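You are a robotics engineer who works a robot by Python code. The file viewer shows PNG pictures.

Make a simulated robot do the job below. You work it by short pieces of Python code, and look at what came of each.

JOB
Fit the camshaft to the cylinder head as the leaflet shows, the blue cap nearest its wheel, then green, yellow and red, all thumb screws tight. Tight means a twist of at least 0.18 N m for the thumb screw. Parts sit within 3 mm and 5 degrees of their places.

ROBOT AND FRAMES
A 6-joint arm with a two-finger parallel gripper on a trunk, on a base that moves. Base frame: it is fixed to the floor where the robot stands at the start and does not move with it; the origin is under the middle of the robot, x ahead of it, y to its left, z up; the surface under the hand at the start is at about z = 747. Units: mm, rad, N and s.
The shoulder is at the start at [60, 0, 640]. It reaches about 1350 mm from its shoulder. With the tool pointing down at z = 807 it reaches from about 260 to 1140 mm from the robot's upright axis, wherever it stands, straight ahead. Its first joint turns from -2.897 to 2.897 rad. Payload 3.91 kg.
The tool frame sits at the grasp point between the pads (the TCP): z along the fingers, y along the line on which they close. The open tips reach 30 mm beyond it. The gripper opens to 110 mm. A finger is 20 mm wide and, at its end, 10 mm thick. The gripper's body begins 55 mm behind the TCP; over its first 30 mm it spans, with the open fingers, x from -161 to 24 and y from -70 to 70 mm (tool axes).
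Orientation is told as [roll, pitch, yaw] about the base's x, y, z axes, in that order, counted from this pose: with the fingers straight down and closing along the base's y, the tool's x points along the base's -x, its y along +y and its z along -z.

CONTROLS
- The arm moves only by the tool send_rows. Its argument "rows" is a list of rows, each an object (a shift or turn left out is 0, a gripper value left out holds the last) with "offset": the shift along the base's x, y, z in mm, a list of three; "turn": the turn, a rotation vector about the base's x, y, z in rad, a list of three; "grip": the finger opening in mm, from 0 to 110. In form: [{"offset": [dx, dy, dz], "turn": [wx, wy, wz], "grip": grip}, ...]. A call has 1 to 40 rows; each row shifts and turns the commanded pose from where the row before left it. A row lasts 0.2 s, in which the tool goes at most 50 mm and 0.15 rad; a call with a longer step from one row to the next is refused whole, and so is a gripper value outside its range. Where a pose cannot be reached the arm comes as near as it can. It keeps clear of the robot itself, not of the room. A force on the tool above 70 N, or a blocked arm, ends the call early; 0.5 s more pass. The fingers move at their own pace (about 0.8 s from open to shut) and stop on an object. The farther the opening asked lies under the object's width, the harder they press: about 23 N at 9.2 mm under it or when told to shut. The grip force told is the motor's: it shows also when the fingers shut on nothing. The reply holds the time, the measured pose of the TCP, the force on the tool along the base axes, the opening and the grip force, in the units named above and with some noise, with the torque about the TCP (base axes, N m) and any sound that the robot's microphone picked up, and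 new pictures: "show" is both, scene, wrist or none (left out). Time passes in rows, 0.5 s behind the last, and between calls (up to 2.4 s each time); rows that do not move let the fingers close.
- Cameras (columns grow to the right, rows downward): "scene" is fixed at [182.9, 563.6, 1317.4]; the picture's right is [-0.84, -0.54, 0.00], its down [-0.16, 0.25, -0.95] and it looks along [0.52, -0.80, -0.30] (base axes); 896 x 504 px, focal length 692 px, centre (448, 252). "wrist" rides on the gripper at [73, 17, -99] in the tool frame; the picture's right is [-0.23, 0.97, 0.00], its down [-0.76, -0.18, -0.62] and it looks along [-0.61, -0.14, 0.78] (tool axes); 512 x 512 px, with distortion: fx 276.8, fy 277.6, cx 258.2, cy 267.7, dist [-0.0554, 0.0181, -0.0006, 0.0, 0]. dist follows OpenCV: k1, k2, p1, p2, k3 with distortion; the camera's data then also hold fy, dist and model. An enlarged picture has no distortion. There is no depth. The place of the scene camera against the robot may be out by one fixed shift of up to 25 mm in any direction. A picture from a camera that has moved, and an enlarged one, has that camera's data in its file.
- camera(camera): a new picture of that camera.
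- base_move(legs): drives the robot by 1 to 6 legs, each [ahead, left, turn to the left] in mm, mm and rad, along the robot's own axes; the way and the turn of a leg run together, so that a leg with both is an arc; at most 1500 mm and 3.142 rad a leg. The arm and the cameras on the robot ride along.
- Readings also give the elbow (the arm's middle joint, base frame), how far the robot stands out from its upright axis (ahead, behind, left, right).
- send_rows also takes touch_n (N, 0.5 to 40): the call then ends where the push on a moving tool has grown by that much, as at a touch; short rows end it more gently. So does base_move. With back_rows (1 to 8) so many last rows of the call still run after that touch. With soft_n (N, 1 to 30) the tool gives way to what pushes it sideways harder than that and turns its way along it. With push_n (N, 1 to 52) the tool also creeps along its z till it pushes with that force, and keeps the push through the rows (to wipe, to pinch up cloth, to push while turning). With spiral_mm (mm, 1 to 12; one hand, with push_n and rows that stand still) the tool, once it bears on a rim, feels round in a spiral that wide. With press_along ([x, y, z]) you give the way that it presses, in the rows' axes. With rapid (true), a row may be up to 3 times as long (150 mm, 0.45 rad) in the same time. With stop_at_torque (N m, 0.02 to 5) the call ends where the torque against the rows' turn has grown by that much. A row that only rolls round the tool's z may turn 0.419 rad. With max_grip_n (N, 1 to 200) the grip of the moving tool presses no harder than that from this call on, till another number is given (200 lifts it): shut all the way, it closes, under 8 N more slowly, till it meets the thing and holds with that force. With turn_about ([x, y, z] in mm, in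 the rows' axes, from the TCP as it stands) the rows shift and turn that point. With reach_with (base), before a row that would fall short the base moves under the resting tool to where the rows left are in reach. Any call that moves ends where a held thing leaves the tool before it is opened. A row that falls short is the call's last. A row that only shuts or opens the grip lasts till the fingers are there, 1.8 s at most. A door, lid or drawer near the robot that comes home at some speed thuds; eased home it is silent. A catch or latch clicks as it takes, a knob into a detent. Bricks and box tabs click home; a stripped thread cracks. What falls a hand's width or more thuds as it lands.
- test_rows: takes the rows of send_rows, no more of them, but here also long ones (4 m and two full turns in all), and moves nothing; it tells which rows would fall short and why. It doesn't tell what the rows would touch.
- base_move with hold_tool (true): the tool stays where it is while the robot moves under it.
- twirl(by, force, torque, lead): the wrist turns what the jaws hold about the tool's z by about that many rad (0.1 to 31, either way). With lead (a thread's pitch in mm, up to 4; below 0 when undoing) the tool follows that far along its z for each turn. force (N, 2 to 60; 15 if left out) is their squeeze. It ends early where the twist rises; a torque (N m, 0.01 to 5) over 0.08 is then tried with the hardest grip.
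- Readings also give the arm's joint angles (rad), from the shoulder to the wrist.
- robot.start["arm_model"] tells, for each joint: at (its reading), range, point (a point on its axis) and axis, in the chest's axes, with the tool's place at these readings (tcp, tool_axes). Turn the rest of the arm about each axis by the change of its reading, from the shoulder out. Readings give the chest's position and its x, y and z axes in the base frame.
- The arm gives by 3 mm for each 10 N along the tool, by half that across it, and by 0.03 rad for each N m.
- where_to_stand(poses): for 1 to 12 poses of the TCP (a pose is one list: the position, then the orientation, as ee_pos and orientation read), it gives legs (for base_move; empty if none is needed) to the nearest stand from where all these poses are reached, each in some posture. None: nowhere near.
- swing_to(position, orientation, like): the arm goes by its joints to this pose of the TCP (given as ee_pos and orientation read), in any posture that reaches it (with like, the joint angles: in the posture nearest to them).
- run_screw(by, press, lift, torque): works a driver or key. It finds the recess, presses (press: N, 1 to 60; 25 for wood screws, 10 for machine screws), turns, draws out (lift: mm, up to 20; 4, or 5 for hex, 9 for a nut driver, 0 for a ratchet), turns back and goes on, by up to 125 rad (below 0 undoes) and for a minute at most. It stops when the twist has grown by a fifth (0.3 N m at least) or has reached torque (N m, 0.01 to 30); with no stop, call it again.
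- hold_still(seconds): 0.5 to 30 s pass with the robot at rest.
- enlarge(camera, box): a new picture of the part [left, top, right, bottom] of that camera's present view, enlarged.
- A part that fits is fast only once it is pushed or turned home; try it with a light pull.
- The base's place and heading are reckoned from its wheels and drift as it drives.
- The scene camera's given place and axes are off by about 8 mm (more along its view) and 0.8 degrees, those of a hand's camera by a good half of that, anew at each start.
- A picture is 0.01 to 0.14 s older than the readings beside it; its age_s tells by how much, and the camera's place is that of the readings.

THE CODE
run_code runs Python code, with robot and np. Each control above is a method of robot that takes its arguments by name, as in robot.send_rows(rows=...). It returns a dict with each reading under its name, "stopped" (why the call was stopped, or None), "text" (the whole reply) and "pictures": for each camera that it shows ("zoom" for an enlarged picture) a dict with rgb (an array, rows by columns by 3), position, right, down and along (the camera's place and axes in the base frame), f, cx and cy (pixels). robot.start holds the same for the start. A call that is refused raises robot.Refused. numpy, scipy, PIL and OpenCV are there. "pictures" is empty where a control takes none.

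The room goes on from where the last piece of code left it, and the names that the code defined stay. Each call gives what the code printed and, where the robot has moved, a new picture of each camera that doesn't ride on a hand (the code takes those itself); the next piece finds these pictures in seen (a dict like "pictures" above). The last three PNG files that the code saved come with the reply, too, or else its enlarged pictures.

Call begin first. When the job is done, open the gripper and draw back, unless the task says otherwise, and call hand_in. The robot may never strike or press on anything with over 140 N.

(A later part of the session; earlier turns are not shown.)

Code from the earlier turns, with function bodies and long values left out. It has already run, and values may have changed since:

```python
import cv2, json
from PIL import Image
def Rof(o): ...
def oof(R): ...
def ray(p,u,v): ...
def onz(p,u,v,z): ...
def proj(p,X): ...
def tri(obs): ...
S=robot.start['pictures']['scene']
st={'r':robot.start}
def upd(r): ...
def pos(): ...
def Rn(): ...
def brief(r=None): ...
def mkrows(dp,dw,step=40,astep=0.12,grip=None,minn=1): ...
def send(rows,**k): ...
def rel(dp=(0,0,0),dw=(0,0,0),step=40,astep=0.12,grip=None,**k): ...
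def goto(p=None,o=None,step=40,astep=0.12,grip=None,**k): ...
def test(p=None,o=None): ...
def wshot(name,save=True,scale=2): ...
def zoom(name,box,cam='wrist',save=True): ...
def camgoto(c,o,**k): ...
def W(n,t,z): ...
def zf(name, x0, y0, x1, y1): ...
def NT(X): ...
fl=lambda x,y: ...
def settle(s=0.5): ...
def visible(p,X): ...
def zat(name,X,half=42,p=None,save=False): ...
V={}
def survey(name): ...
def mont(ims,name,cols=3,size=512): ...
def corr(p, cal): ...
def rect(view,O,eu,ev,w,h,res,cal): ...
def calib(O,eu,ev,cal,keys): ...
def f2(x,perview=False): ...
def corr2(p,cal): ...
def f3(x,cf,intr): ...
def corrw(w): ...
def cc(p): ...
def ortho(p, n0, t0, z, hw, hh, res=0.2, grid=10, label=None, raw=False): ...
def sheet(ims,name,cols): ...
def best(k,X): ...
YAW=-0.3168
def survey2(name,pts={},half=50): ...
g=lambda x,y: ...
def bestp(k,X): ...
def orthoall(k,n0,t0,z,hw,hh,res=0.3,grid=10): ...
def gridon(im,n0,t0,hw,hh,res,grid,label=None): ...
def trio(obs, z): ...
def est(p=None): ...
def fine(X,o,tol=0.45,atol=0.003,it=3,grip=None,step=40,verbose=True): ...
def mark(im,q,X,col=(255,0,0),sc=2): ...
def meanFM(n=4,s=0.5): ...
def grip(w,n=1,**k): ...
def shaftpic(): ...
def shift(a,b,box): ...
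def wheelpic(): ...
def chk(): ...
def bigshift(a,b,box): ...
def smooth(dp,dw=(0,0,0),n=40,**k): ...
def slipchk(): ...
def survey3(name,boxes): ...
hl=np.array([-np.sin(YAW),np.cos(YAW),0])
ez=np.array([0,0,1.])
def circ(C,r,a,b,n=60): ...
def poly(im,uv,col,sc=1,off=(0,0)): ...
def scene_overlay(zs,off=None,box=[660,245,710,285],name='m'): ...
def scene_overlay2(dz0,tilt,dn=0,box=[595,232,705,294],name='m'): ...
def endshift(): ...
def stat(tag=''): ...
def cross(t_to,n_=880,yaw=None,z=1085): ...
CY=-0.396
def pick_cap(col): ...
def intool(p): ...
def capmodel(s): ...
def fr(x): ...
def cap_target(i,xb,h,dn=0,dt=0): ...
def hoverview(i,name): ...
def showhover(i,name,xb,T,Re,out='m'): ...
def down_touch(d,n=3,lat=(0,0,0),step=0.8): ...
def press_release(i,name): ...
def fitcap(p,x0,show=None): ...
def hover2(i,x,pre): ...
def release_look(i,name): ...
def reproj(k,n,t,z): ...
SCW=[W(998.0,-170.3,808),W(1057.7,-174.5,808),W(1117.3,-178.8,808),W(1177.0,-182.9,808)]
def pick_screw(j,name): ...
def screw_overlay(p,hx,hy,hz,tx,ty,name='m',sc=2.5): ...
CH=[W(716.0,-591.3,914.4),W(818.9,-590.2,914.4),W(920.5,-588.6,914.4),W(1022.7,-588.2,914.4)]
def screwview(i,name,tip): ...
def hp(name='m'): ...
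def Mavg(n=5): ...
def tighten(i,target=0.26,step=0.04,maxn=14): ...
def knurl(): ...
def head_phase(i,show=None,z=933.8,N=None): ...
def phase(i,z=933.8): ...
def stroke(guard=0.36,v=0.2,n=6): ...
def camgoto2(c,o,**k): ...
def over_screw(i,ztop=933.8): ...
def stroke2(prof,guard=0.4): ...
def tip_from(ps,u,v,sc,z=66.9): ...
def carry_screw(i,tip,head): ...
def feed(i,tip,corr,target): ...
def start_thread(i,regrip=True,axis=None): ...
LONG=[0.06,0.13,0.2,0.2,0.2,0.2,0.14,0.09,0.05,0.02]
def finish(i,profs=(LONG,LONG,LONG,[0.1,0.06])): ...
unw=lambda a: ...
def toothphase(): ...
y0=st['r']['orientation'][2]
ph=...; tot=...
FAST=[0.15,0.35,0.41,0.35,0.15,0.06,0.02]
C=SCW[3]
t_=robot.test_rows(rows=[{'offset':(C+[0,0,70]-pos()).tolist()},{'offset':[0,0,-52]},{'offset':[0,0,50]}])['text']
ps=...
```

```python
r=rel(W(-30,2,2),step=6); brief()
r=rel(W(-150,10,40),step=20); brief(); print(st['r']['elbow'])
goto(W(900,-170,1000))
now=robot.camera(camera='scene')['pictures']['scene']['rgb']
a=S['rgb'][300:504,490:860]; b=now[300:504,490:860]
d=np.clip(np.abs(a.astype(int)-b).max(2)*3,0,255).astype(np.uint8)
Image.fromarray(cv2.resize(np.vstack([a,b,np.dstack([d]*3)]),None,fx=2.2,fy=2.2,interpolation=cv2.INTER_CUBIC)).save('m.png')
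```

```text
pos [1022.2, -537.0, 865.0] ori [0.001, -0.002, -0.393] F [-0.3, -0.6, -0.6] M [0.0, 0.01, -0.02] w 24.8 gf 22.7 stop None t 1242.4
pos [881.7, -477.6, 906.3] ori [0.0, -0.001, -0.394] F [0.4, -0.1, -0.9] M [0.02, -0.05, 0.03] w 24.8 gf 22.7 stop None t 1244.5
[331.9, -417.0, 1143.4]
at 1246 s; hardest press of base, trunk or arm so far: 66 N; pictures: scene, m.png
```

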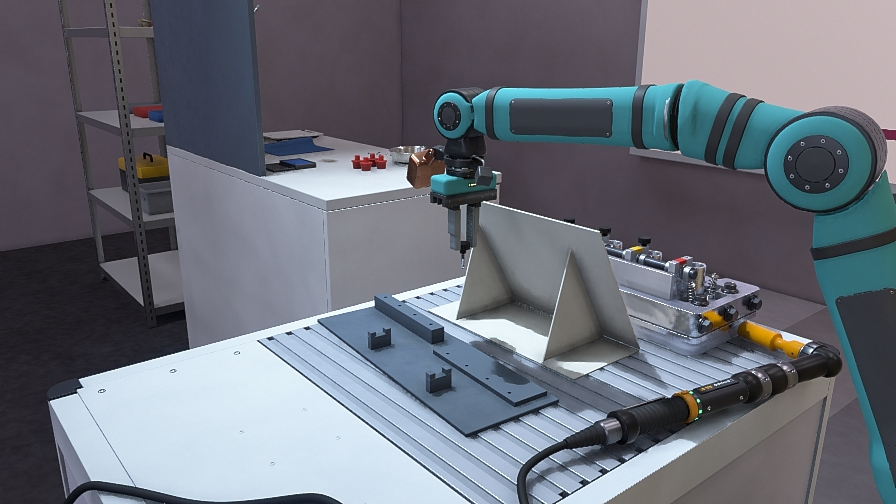

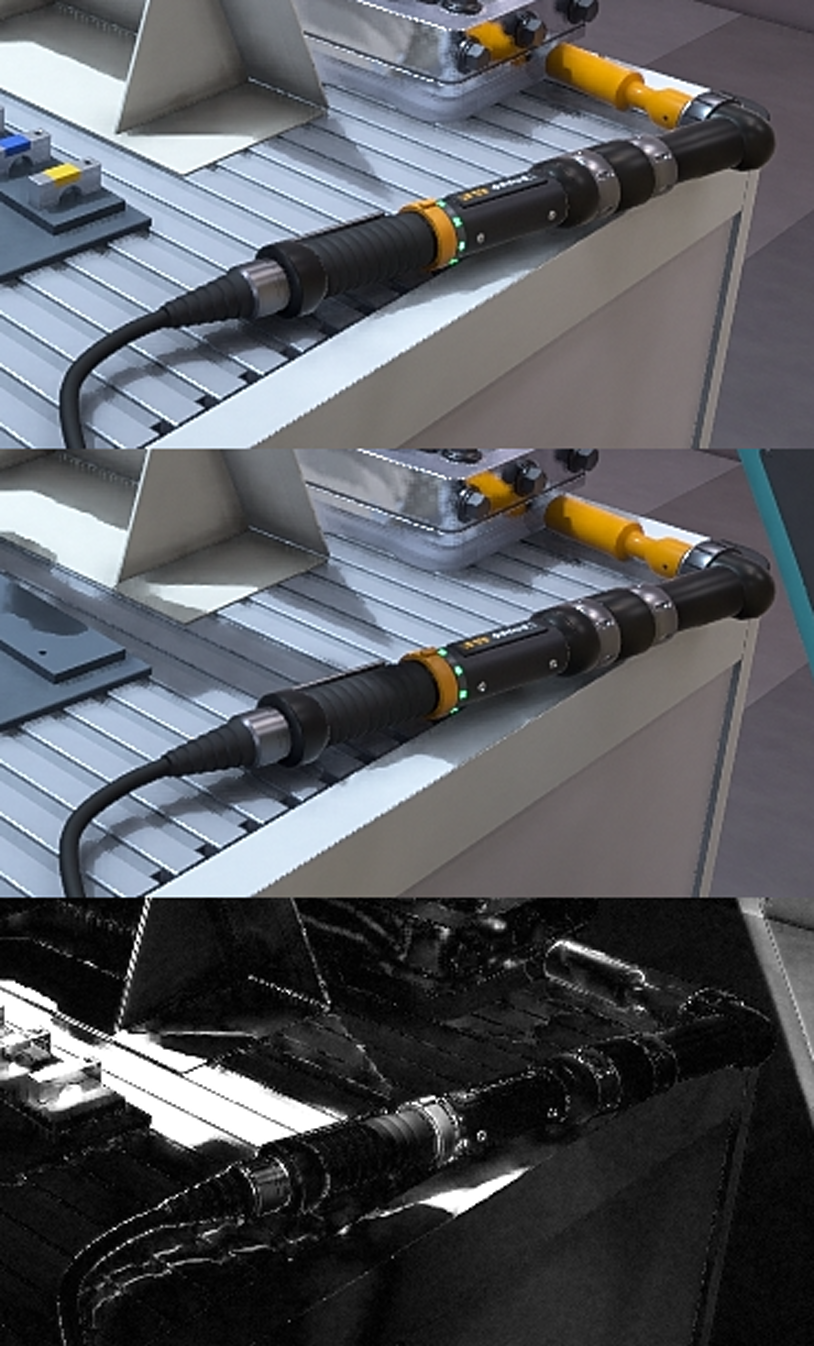

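```python
tip3=tip_from(ps,534,286,2); print(tip3)
carry_screw(0,tip3,np.array([-0.2,0.9,19.7]))
im,T,Re=screwview(0,'sv5',tip3); sheet([im,cv2.resize(V['sv5']['tiles'][0]['rgb'],(600,600),interpolation=cv2.INTER_CUBIC)],'m',2)
```

```text
[-1.286  0.874 67.7  ]
lean [0.008 0.021 0.   ]
fine it 1 at [ 715.94  -591.865  996.567] err [-0.314  0.343  0.456] rot err [-2.629 -1.483 -3.044] F [-0.07, -0.36, -0.02] M [-0.02, 0.01, 0.04]
sv5 T [ 715.94  -591.865  996.567] [-0.001  0.02  -0.32 ] tip [ 715.841 -591.093  928.854]
at 1255 s; hardest press of base, trunk or arm so far: 66 N; pictures: scene, m.png
```

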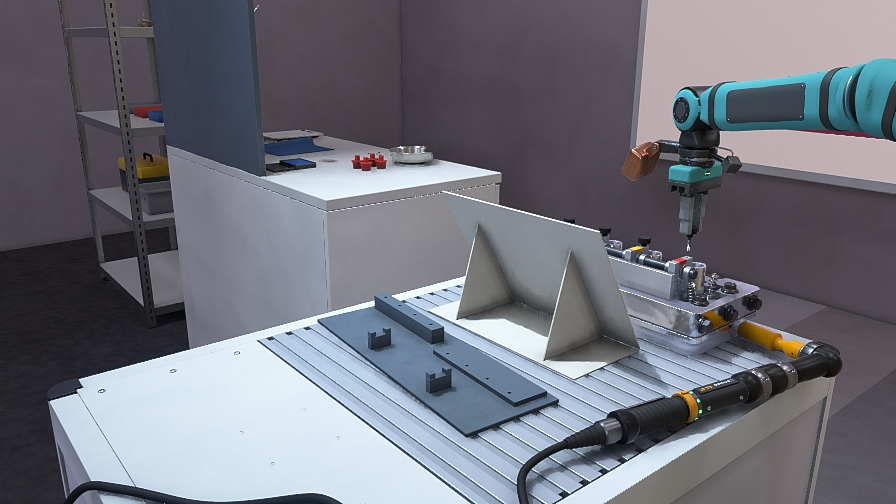

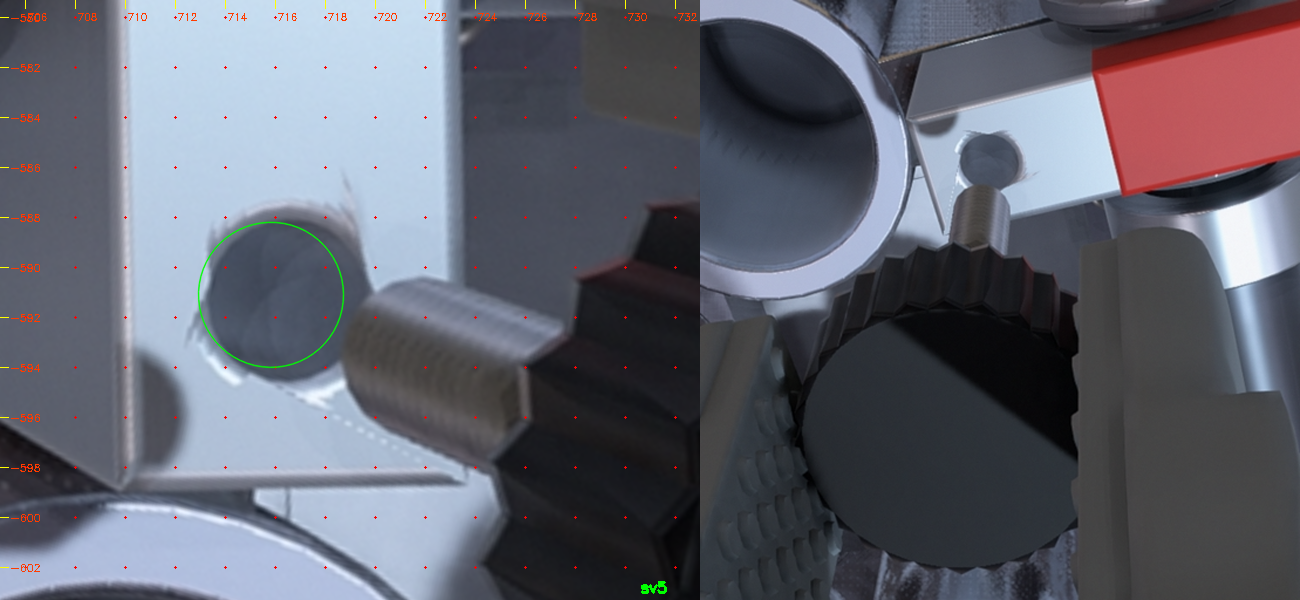

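```python
e=feed(0,tip3,(0.6,-0.2),(716.4,-591.3))
if e[2]<893: print(start_thread(0,axis=W(715.7,-590.9,914.4)))
hp()
```

```text
tip [ 716.307 -591.433  919.598]
touch: stopped in row 34: the force on the tool changed by as much as was asked; the commanded pose now lies on the row's line, as far along as the tool got T [ 716.308 -592.033  958.221] [-0.     0.022 -0.321] F [-2.411  0.667 -1.15 ] M [ 0.009  0.003 -0.015]
tip [ 716.071 -591.186  890.509]
fine it 2 at [ 715.582 -591.717  958.248] err [-0.126 -0.017 -0.052] rot err [-2.043 -2.971 -5.127] F [0.15, 0.16, -0.16] M [-0.04, 0.01, -0.01]
held [ 715.35  -592.336  958.216] [ 1.724 -3.534  1.05 ] [-0.047 -0.016 -0.01 ] 24.9
preload [ 715.359 -592.326  958.168] [-1.375 -1.489  3.25 ] [-0.019 -0.038 -0.02 ]
turned [ 715.356 -591.657  957.382] [-2.289  0.149  1.75 ] [-0.048  0.031 -0.005] None
pull test [ 715.371 -591.624  957.394] [-2.262  0.1   -0.25 ] [-0.022  0.035  0.01 ]
back [ 715.367 -591.632  957.4  ] [-2.535  0.377  1.61 ] [-0.016  0.016 -0.04 ]
-0.25
at 1279 s; hardest press of base, trunk or arm so far: 66 N; pictures: scene, m.png
```

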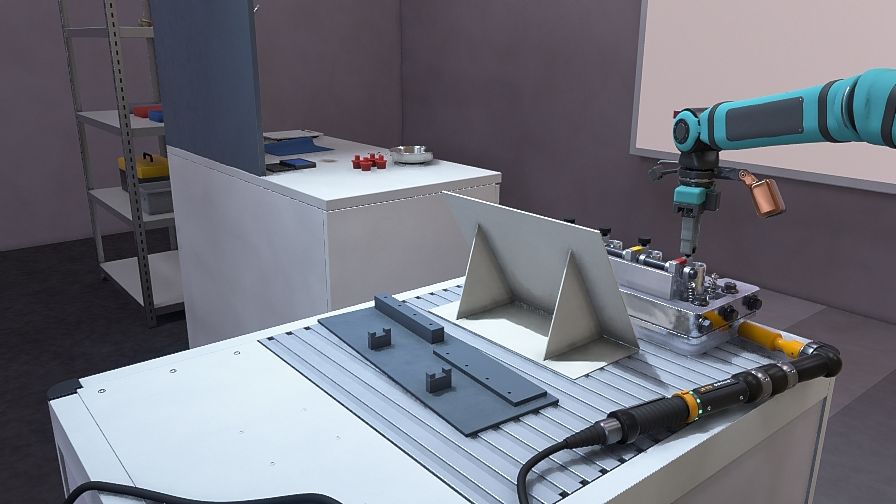

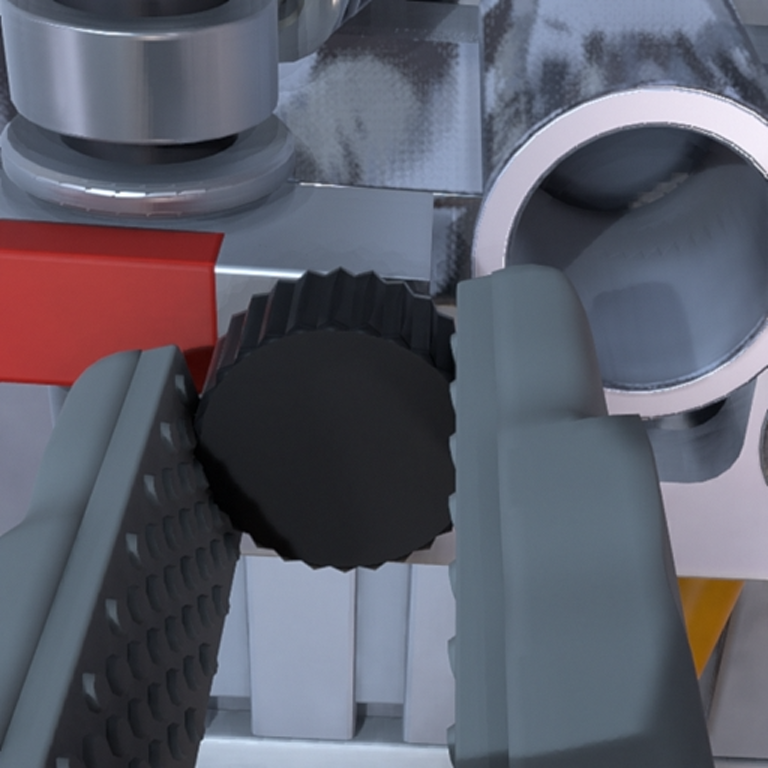

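```python
r=upd(robot.twirl(by=18,force=15,torque=0.24,lead=1.0)); print(r['text'][-160:]); settle(); T=est()[0]; print(NT(T))
if not r['stopped']:
    rel([0,0,954.0-T[2]],step=1.5)
    r=upd(robot.twirl(by=15,force=15,torque=0.24,lead=1.0)); print(r['text'][-160:]); settle(); print(NT(est()[0]))
hp()
```

```text
009, -0.0027], [0.0009, 1.0, 0.0015], [0.0027, -0.0015, 1.0]]
hardest press of base, trunk or arm so far: 66 N
stops so far: 4
fingers rolled: 17.994
strokes: 7
[ 715.373 -591.117  955.468]
est press of base, trunk or arm so far: 66 N
stops so far: 4
fingers rolled: 4.677
strokes: 4
stopped: it turns too hard, or the strokes slip, at about 0.20 N m
[ 715.424 -591.988  953.074]
at 1377 s; hardest press of base, trunk or arm so far: 66 N; pictures: scene, m.png
```

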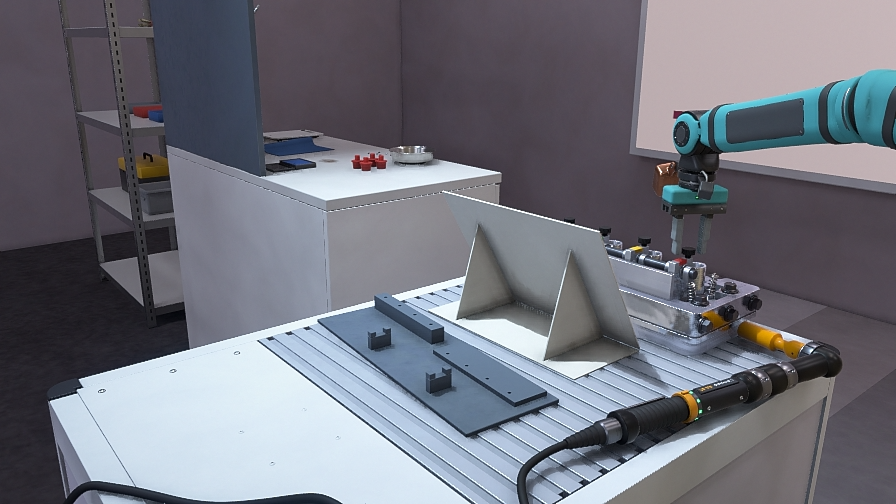

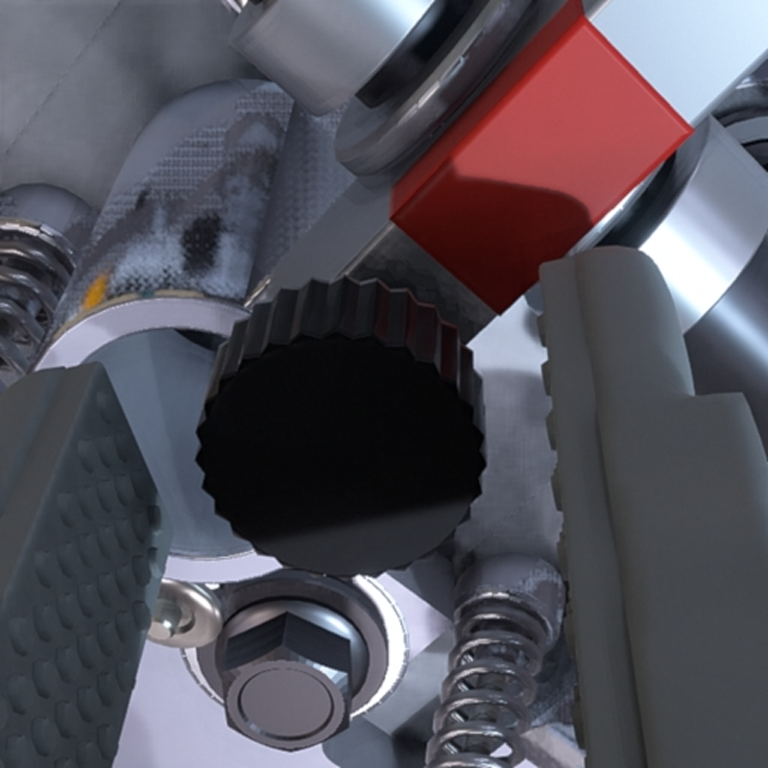

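```python
def steptest(n=6):
    send([{'grip':0}]+[{'offset':[0,0,0]}]*2,max_grip_n=200); ph=toothphase(); out=[]
    for k in range(n):
        r=send([{'turn':[0,0,-0.08]}]); m=r['moment'][2]; settle(); p2=toothphase(); out.append((m,round(float((p2-ph+0.05)%0.2244-0.05),3))); ph=p2
    print('twist, slip per 0.08 rad step:',out); grip(40,1); goto(None,[0,0,-0.312]); settle()
CH[0]=W(715.5,-591.1,914.4)
goto(None,[0,0,-0.312],grip=40); fine(CH[0]+ez*38.4-hl*0.8,[0,0,-0.312],it=1)
steptest(8)
finish(0,(LONG,LONG,LONG,LONG,LONG))
steptest(5)
```

```text
fine it 1 at [ 715.028 -592.055  952.894] err [-0.479 -0.155  0.094] rot err [ 2.225 -2.822  2.568] F [-0.08, 0.03, -0.01] M [-0.02, -0.03, -0.03]
twist, slip per 0.08 rad step: [(0.16, 0.071), (0.13, 0.034), (0.16, 0.018), (0.17, 0.009), (0.16, -0.007), (0.18, 0.017), (0.21, 0.016), (0.17, 0.01)]
fine it 1 at [ 715.241 -591.699  951.081] err [-0.266  0.201 -1.719] rot err [1.441 0.841 3.607] F [-0.23, 0.3, 0.23] M [0.01, 0.02, 0.01]
(1.287, [0.15, 0.11, 0.07], None, []) follow would be 0.165 seen -0.02
(1.278, [0.21, 0.1, 0.09], None, []) follow would be 0.156 seen 0.161
(1.286, [0.21, 0.12, 0.15], None, []) follow would be 0.164 seen 0.097
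(1.282, [0.11, 0.08, 0.01], None, []) follow would be 0.16 seen 0.08
(1.285, [0.2, 0.13, 0.13], None, []) follow would be 0.163 seen 0.111
twist, slip per 0.08 rad step: [(0.21, 0.051), (0.12, 0.081), (0.16, 0.073), (0.23, 0.065), (0.21, 0.064)]
at 1456 s; hardest press of base, trunk or arm so far: 66 N; pictures: scene, m.png
```

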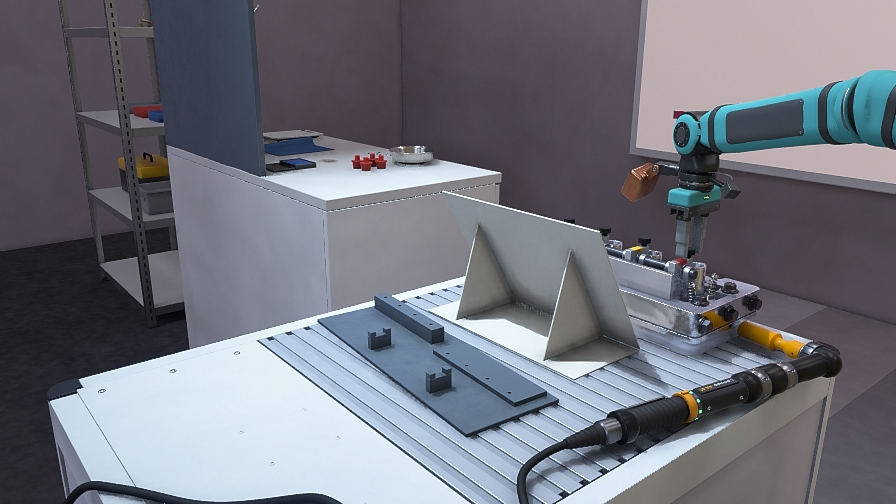

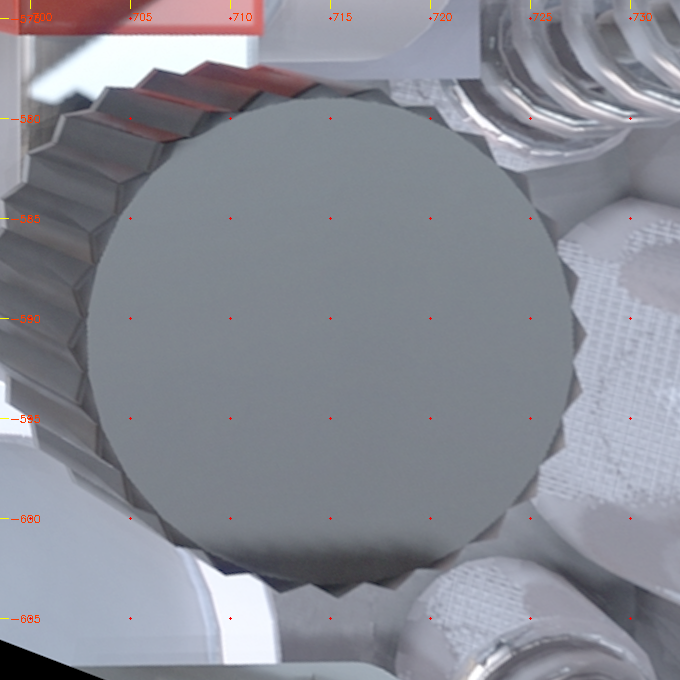

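```python
rel([0,0,45],step=15); CH[2]=W(920.0,-588.7,914.4)
over_screw(2); steptest(8); finish(2,(LONG,LONG,LONG,LONG)); steptest(5)
rel([0,0,45],step=15)
over_screw(3); steptest(8); finish(3,(LONG,LONG,LONG)); steptest(5)
```

```text
fine it 1 at [ 920.736 -589.221  973.68 ] err [ 0.729  0.279 -0.12 ] rot err [ 3.101 -4.939 -0.616] F [0.3, 0.22, -0.09] M [-0.03, -0.03, 0.02]
fine it 1 at [ 920.326 -589.586  952.745] err [ 0.319 -0.086 -0.055] rot err [-0.254  2.921 -0.945] F [0.05, 0.31, 0.01] M [0.0, 0.04, 0.01]
twist, slip per 0.08 rad step: [(0.3, 0.034), (0.2, 0.057), (0.18, 0.043), (0.15, 0.08), (0.19, 0.104), (0.23, 0.095), (0.25, 0.012), (0.2, -0.016)]
fine it 1 at [ 919.47  -590.363  953.284] err [-0.538 -0.863  0.484] rot err [-2.078 -4.007 -2.31 ] F [0.12, -0.13, -0.03] M [-0.01, -0.02, 0.03]
(1.285, [0.15, 0.11, 0.06], None, []) follow would be 0.163 seen 0.078
(1.282, [0.2, 0.16, 0.17], None, []) follow would be 0.16 seen 0.092
(1.28, [0.17, 0.17, 0.14], None, []) follow would be 0.158 seen 0.082
(1.276, [0.26, 0.15, 0.18], None, []) follow would be 0.154 seen 0.087
twist, slip per 0.08 rad step: [(0.26, 0.064), (0.28, 0.056), (0.23, 0.049), (0.17, 0.1), (0.17, 0.067)]
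fine it 1 at [1024.466 -588.013  974.401] err [1.759 0.987 0.601] rot err [ 3.843  1.824 -5.146] F [0.04, 0.15, 0.17] M [-0.03, 0.0, 0.01]
fine it 1 at [1022.582 -588.311  952.012] err [-0.126  0.689 -0.788] rot err [-2.611 -1.513  4.435] F [-0.03, 0.15, -0.31] M [0.0, 0.0, 0.02]
twist, slip per 0.08 rad step: [(0.28, 0.027), (0.16, 0.029), (0.17, 0.133), (0.2, 0.058), (0.2, 0.082), (0.25, 0.057), (0.25, 0.071), (0.2, 0.071)]
fine it 1 at [1023.095 -589.246  952.057] err [ 0.387 -0.246 -0.743] rot err [ 2.345 -3.594  2.937] F [0.07, -0.06, 0.03] M [0.02, 0.0, 0.03]
(1.288, [0.26, 0.14, 0.08], None, []) follow would be 0.166 seen 0.075
(1.282, [0.19, 0.15, 0.1], None, []) follow would be 0.16 seen 0.073
(1.283, [0.16, 0.17, 0.18], None, []) follow would be 0.161 seen 0.034
twist, slip per 0.08 rad step: [(0.25, 0.076), (0.17, 0.108), (0.24, 0.021), (0.33, 0.125), (0.17, 0.045)]
at 1593 s; hardest press of base, trunk or arm so far: 66 N; pictures: scene, m.png
```

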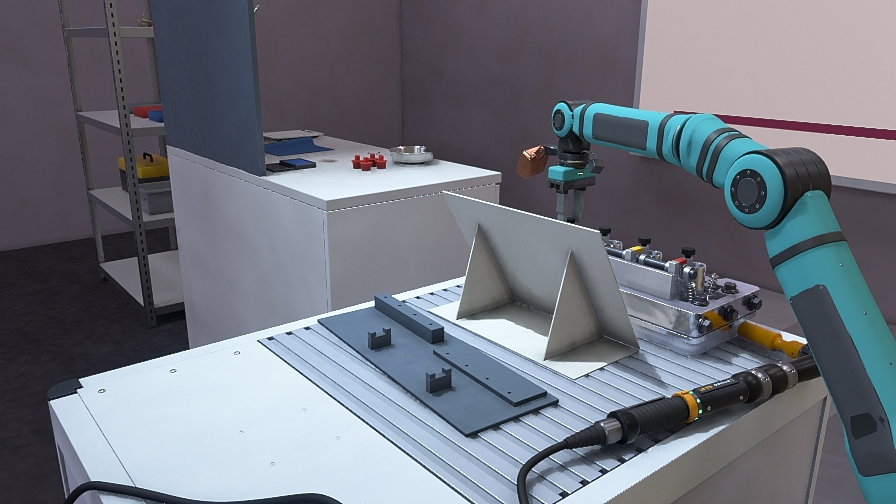

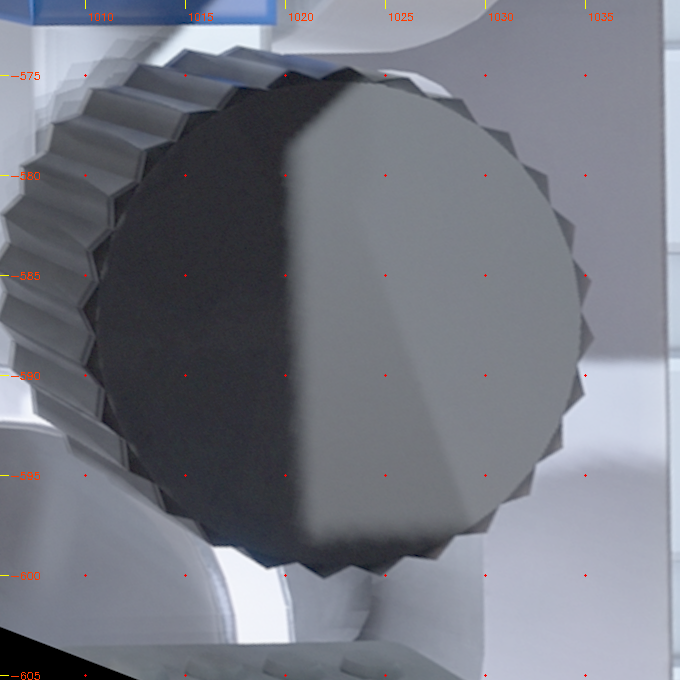

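```python
rel([0,0,45],step=15)
over_screw(1); finish(1,(LONG,LONG)); steptest(7)
rel([0,0,45],step=15)
over_screw(0); finish(0,(LONG,LONG,LONG)); steptest(7)
rel([0,0,60],step=15); brief()
```

```text
fine it 1 at [ 819.278 -589.992  974.542] err [1.071 0.808 0.742] rot err [-3.505 -1.47  -0.928] F [-0.01, 0.26, 0.11] M [-0.02, 0.02, 0.01]
fine it 1 at [ 818.278 -591.078  952.829] err [ 0.07  -0.278  0.029] rot err [ 4.972  4.755 -1.128] F [0.08, 0.49, 0.56] M [0.0, 0.0, 0.01]
fine it 1 at [ 817.565 -589.922  953.789] err [-0.643  0.878  0.989] rot err [-2.84  -9.961  2.516] F [0.05, 0.01, -0.08] M [0.04, 0.02, 0.02]
(1.287, [0.18, 0.15, 0.14], None, []) follow would be 0.165 seen 0.083
(1.282, [0.26, 0.16, 0.12], None, []) follow would be 0.16 seen 0.079
twist, slip per 0.08 rad step: [(0.21, 0.053), (0.28, 0.075), (0.25, 0.011), (0.28, 0.077), (0.17, 0.111), (0.16, 0.043), (0.26, 0.049)]
fine it 1 at [ 715.362 -590.847  974.265] err [-0.146  1.053  0.465] rot err [ 5.47  -4.339 -8.233] F [0.51, 0.08, -0.2] M [0.0, -0.02, 0.03]
fine it 1 at [ 716.623 -591.573  951.405] err [ 1.115  0.327 -1.395] rot err [ 6.619 -1.75   3.517] F [-0.09, 0.52, 0.22] M [-0.01, 0.0, 0.0]
fine it 1 at [ 714.756 -593.15   951.317] err [-0.752 -1.25  -1.483] rot err [-4.395  3.686 -0.571] F [0.06, -0.08, 0.13] M [-0.01, 0.03, -0.03]
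(1.286, [0.22, 0.1, 0.1], None, []) follow would be 0.164 seen 0.084
(1.286, [0.18, 0.13, 0.13], None, []) follow would be 0.164 seen 0.072
(1.282, [0.12, 0.07, 0.07], None, []) follow would be 0.16 seen 0.065
twist, slip per 0.08 rad step: [(0.21, 0.069), (0.22, 0.079), (0.23, 0.066), (0.28, 0.063), (0.25, 0.075), (0.18, 0.087), (0.18, 0.077)]
pos [490.3, -791.6, 1013.0] ori [-0.001, -0.003, -0.316] F [0.4, -0.1, -0.8] M [-0.02, -0.04, 0.0] w 40.6 gf 0.0 stop None t 1690.6
at 1691 s; hardest press of base, trunk or arm so far: 66 N; pictures: scene, m.png
```

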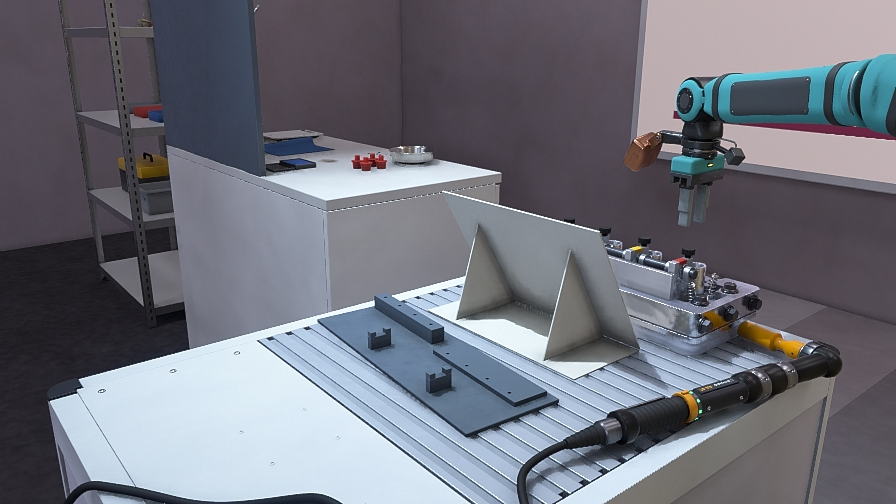

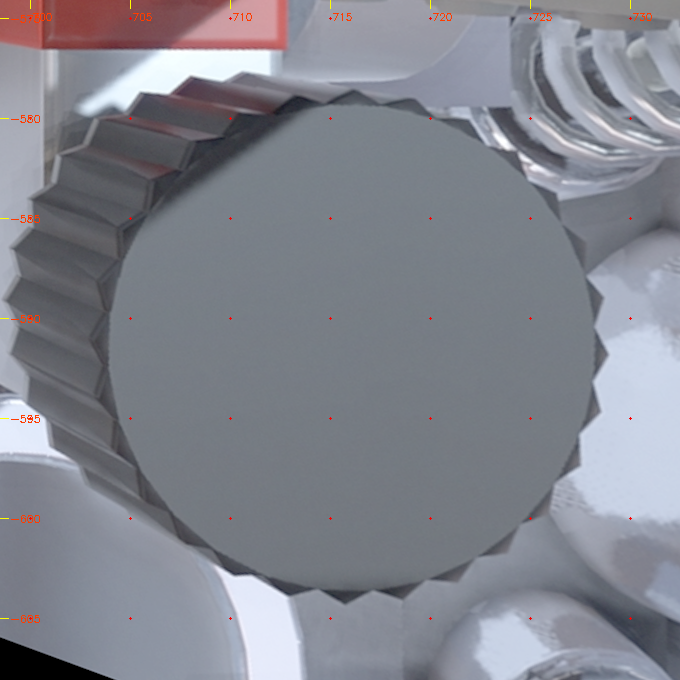

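```python
import inspect
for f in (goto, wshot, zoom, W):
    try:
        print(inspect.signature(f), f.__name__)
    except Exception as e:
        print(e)
zoom('z',[555,210,715,295],cam='scene')
wshot('w')
```

```text
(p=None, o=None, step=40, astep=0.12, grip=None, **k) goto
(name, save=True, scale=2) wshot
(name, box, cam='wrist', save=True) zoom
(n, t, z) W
at 1691 s; hardest press of base, trunk or arm so far: 66 N; pictures: z.png, w.png
```

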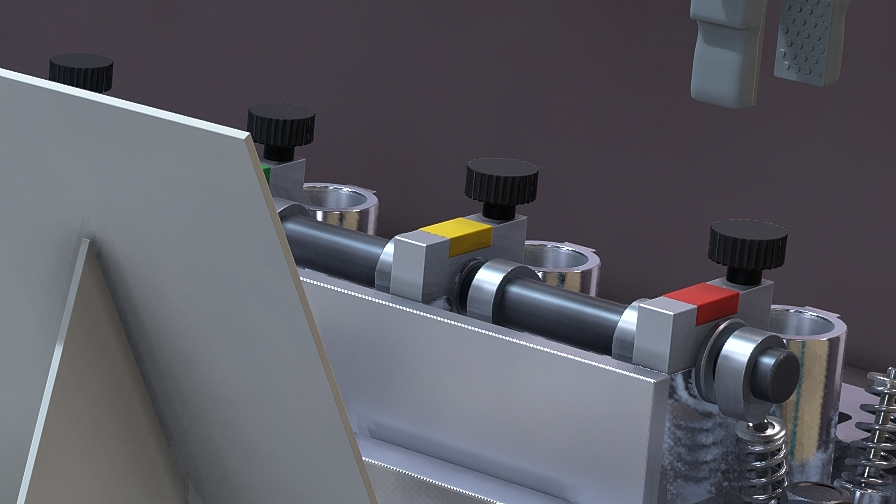

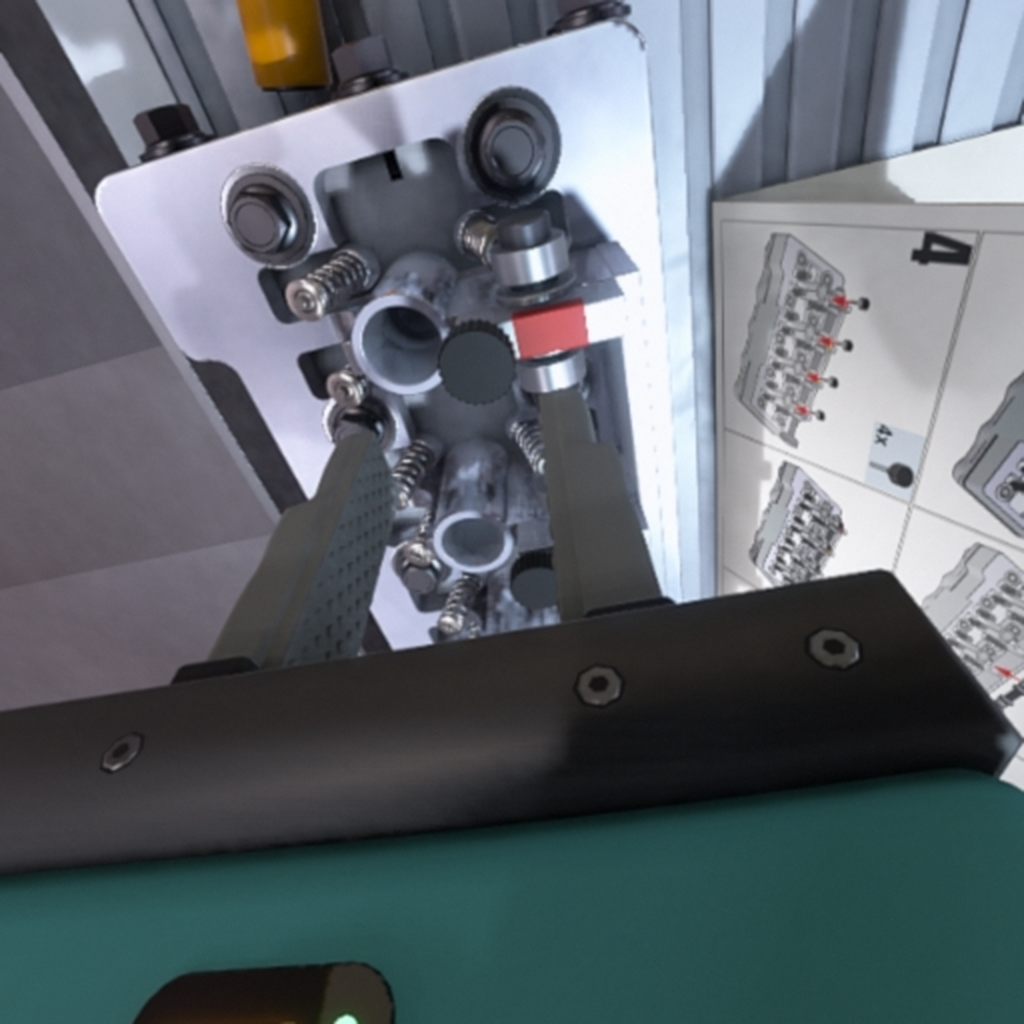

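```python
r=goto(W(715,-588,1120),[0,0,YAW],grip=110)
r=goto(W(930,-560,1130),[0,0,YAW],grip=110)
settle()
wshot('w')
r=robot.hold_still(seconds=0.5); print(r['text'])
```

```text
clock: 1694.5
ee_pos: [699.8, -826.0, 1129.0]
orientation: [-0.003, 0.0, -0.325]
wrist_force: [0.3, -0.2, -0.4]
mean force: [-0.16, 0.0, 0.13]
moment: [-0.01, -0.04, -0.04]
grip_width: 110.0
grasp_force: 0.3
joint angles: [0.569, 0.435, 0.0, 0.887, -0.003, 1.817, -0.246]
elbow: [259.4, -542.9, 1158.1]
robot x, y, heading: [-47.0, -385.3, 0.002]
stands out: [909.0, 305.0, 305.0, 534.0]
chest position: [16.1, -385.9, 639.0]
chest axes: [[1.0, -0.0009, -0.0043], [0.0009, 1.0, 0.0022], [0.0043, -0.0022, 1.0]]
hardest press of base, trunk or arm so far: 66 N
stops so far: 4
at 1694 s; hardest press of base, trunk or arm so far: 66 N; pictures: scene, w.png
```

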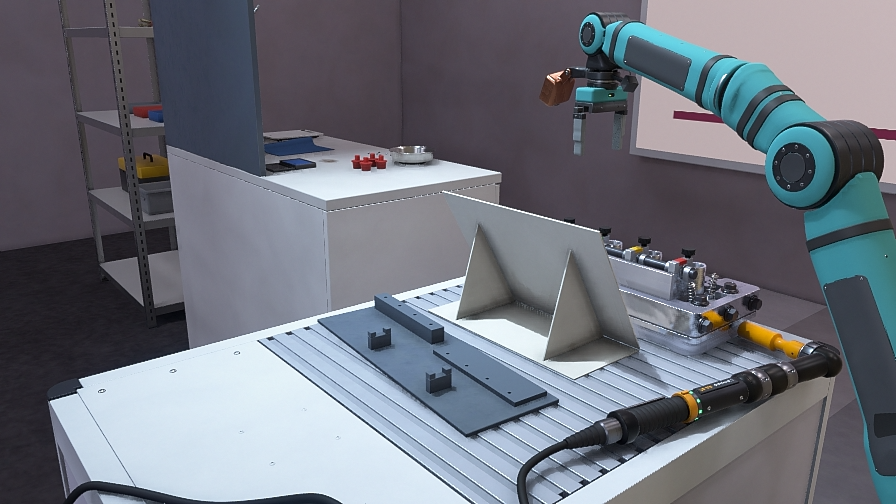

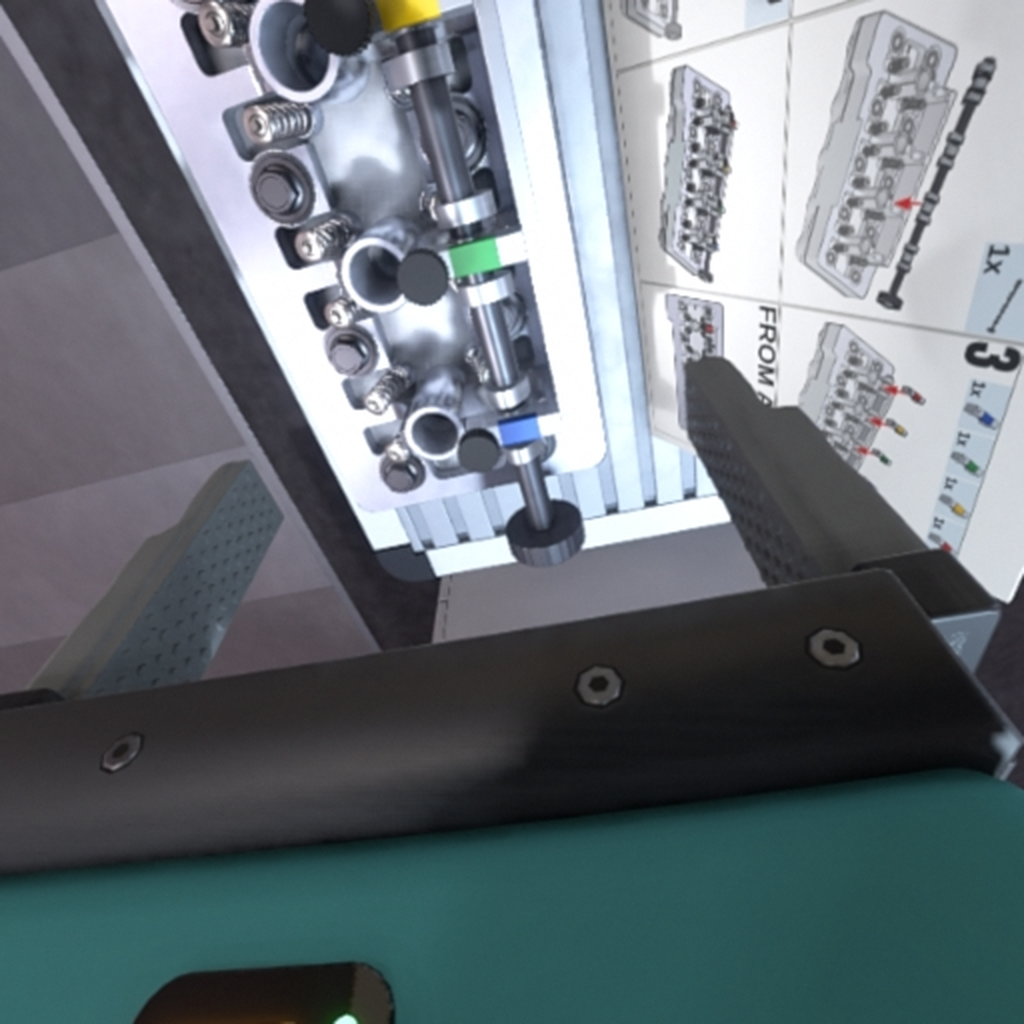

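```python
r=goto(W(620,-570,1140),[0,0,YAW],grip=110)
r=robot.hold_still(seconds=1.0); print(r['text'])
zoom('z',[540,190,780,325],cam='scene')
```

```text
clock: 1697.7
ee_pos: [405.7, -740.5, 1139.8]
orientation: [-0.002, 0.002, -0.316]
wrist_force: [0.9, 0.1, -0.2]
mean force: [-0.16, -0.15, 0.06]
moment: [0.01, 0.0, 0.01]
grip_width: 110.0
grasp_force: 0.0
joint angles: [0.735, -0.096, 0.0, 1.545, -0.002, 1.689, -0.421]
elbow: [5.3, -377.5, 1233.4]
robot x, y, heading: [-47.1, -385.3, 0.002]
stands out: [615.0, 305.0, 305.0, 447.0]
chest position: [15.3, -386.5, 639.3]
chest axes: [[1.0, -0.0009, -0.0021], [0.0009, 1.0, 0.0011], [0.0021, -0.0011, 1.0]]
hardest press of base, trunk or arm so far: 66 N
stops so far: 4
at 1698 s; hardest press of base, trunk or arm so far: 66 N; pictures: scene, z.png
```

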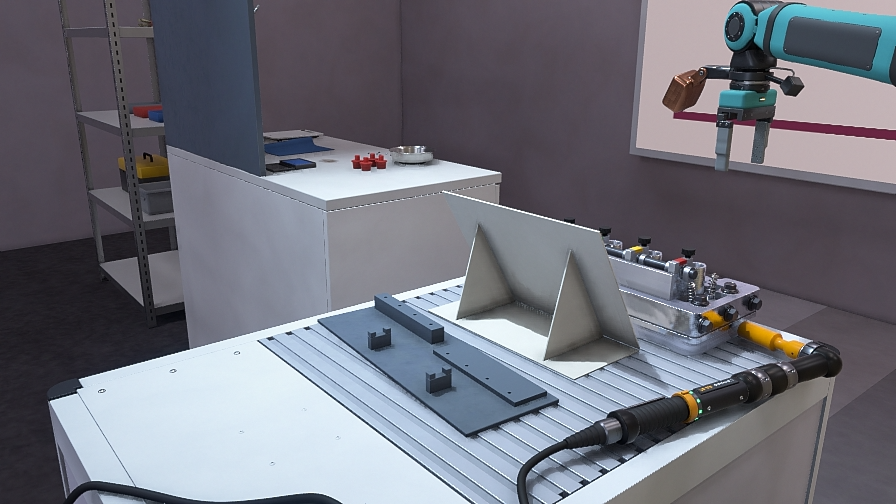

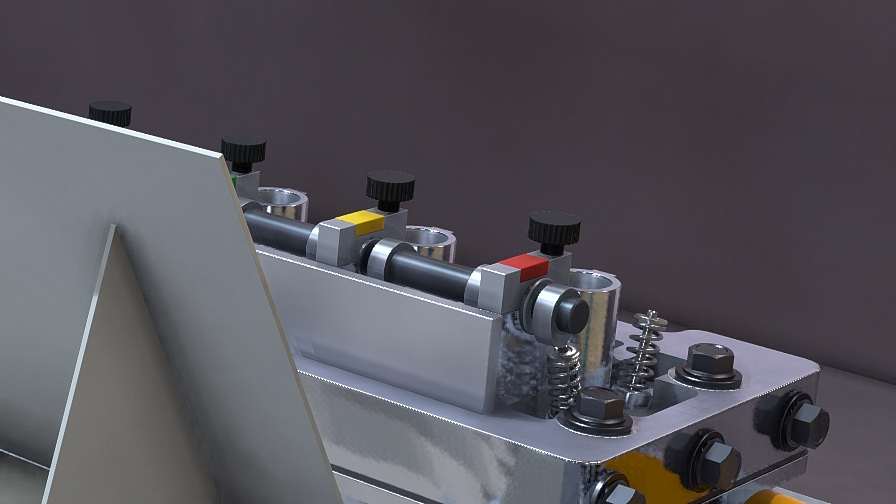

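Request:
hand_in()

```text
Handed in.
```

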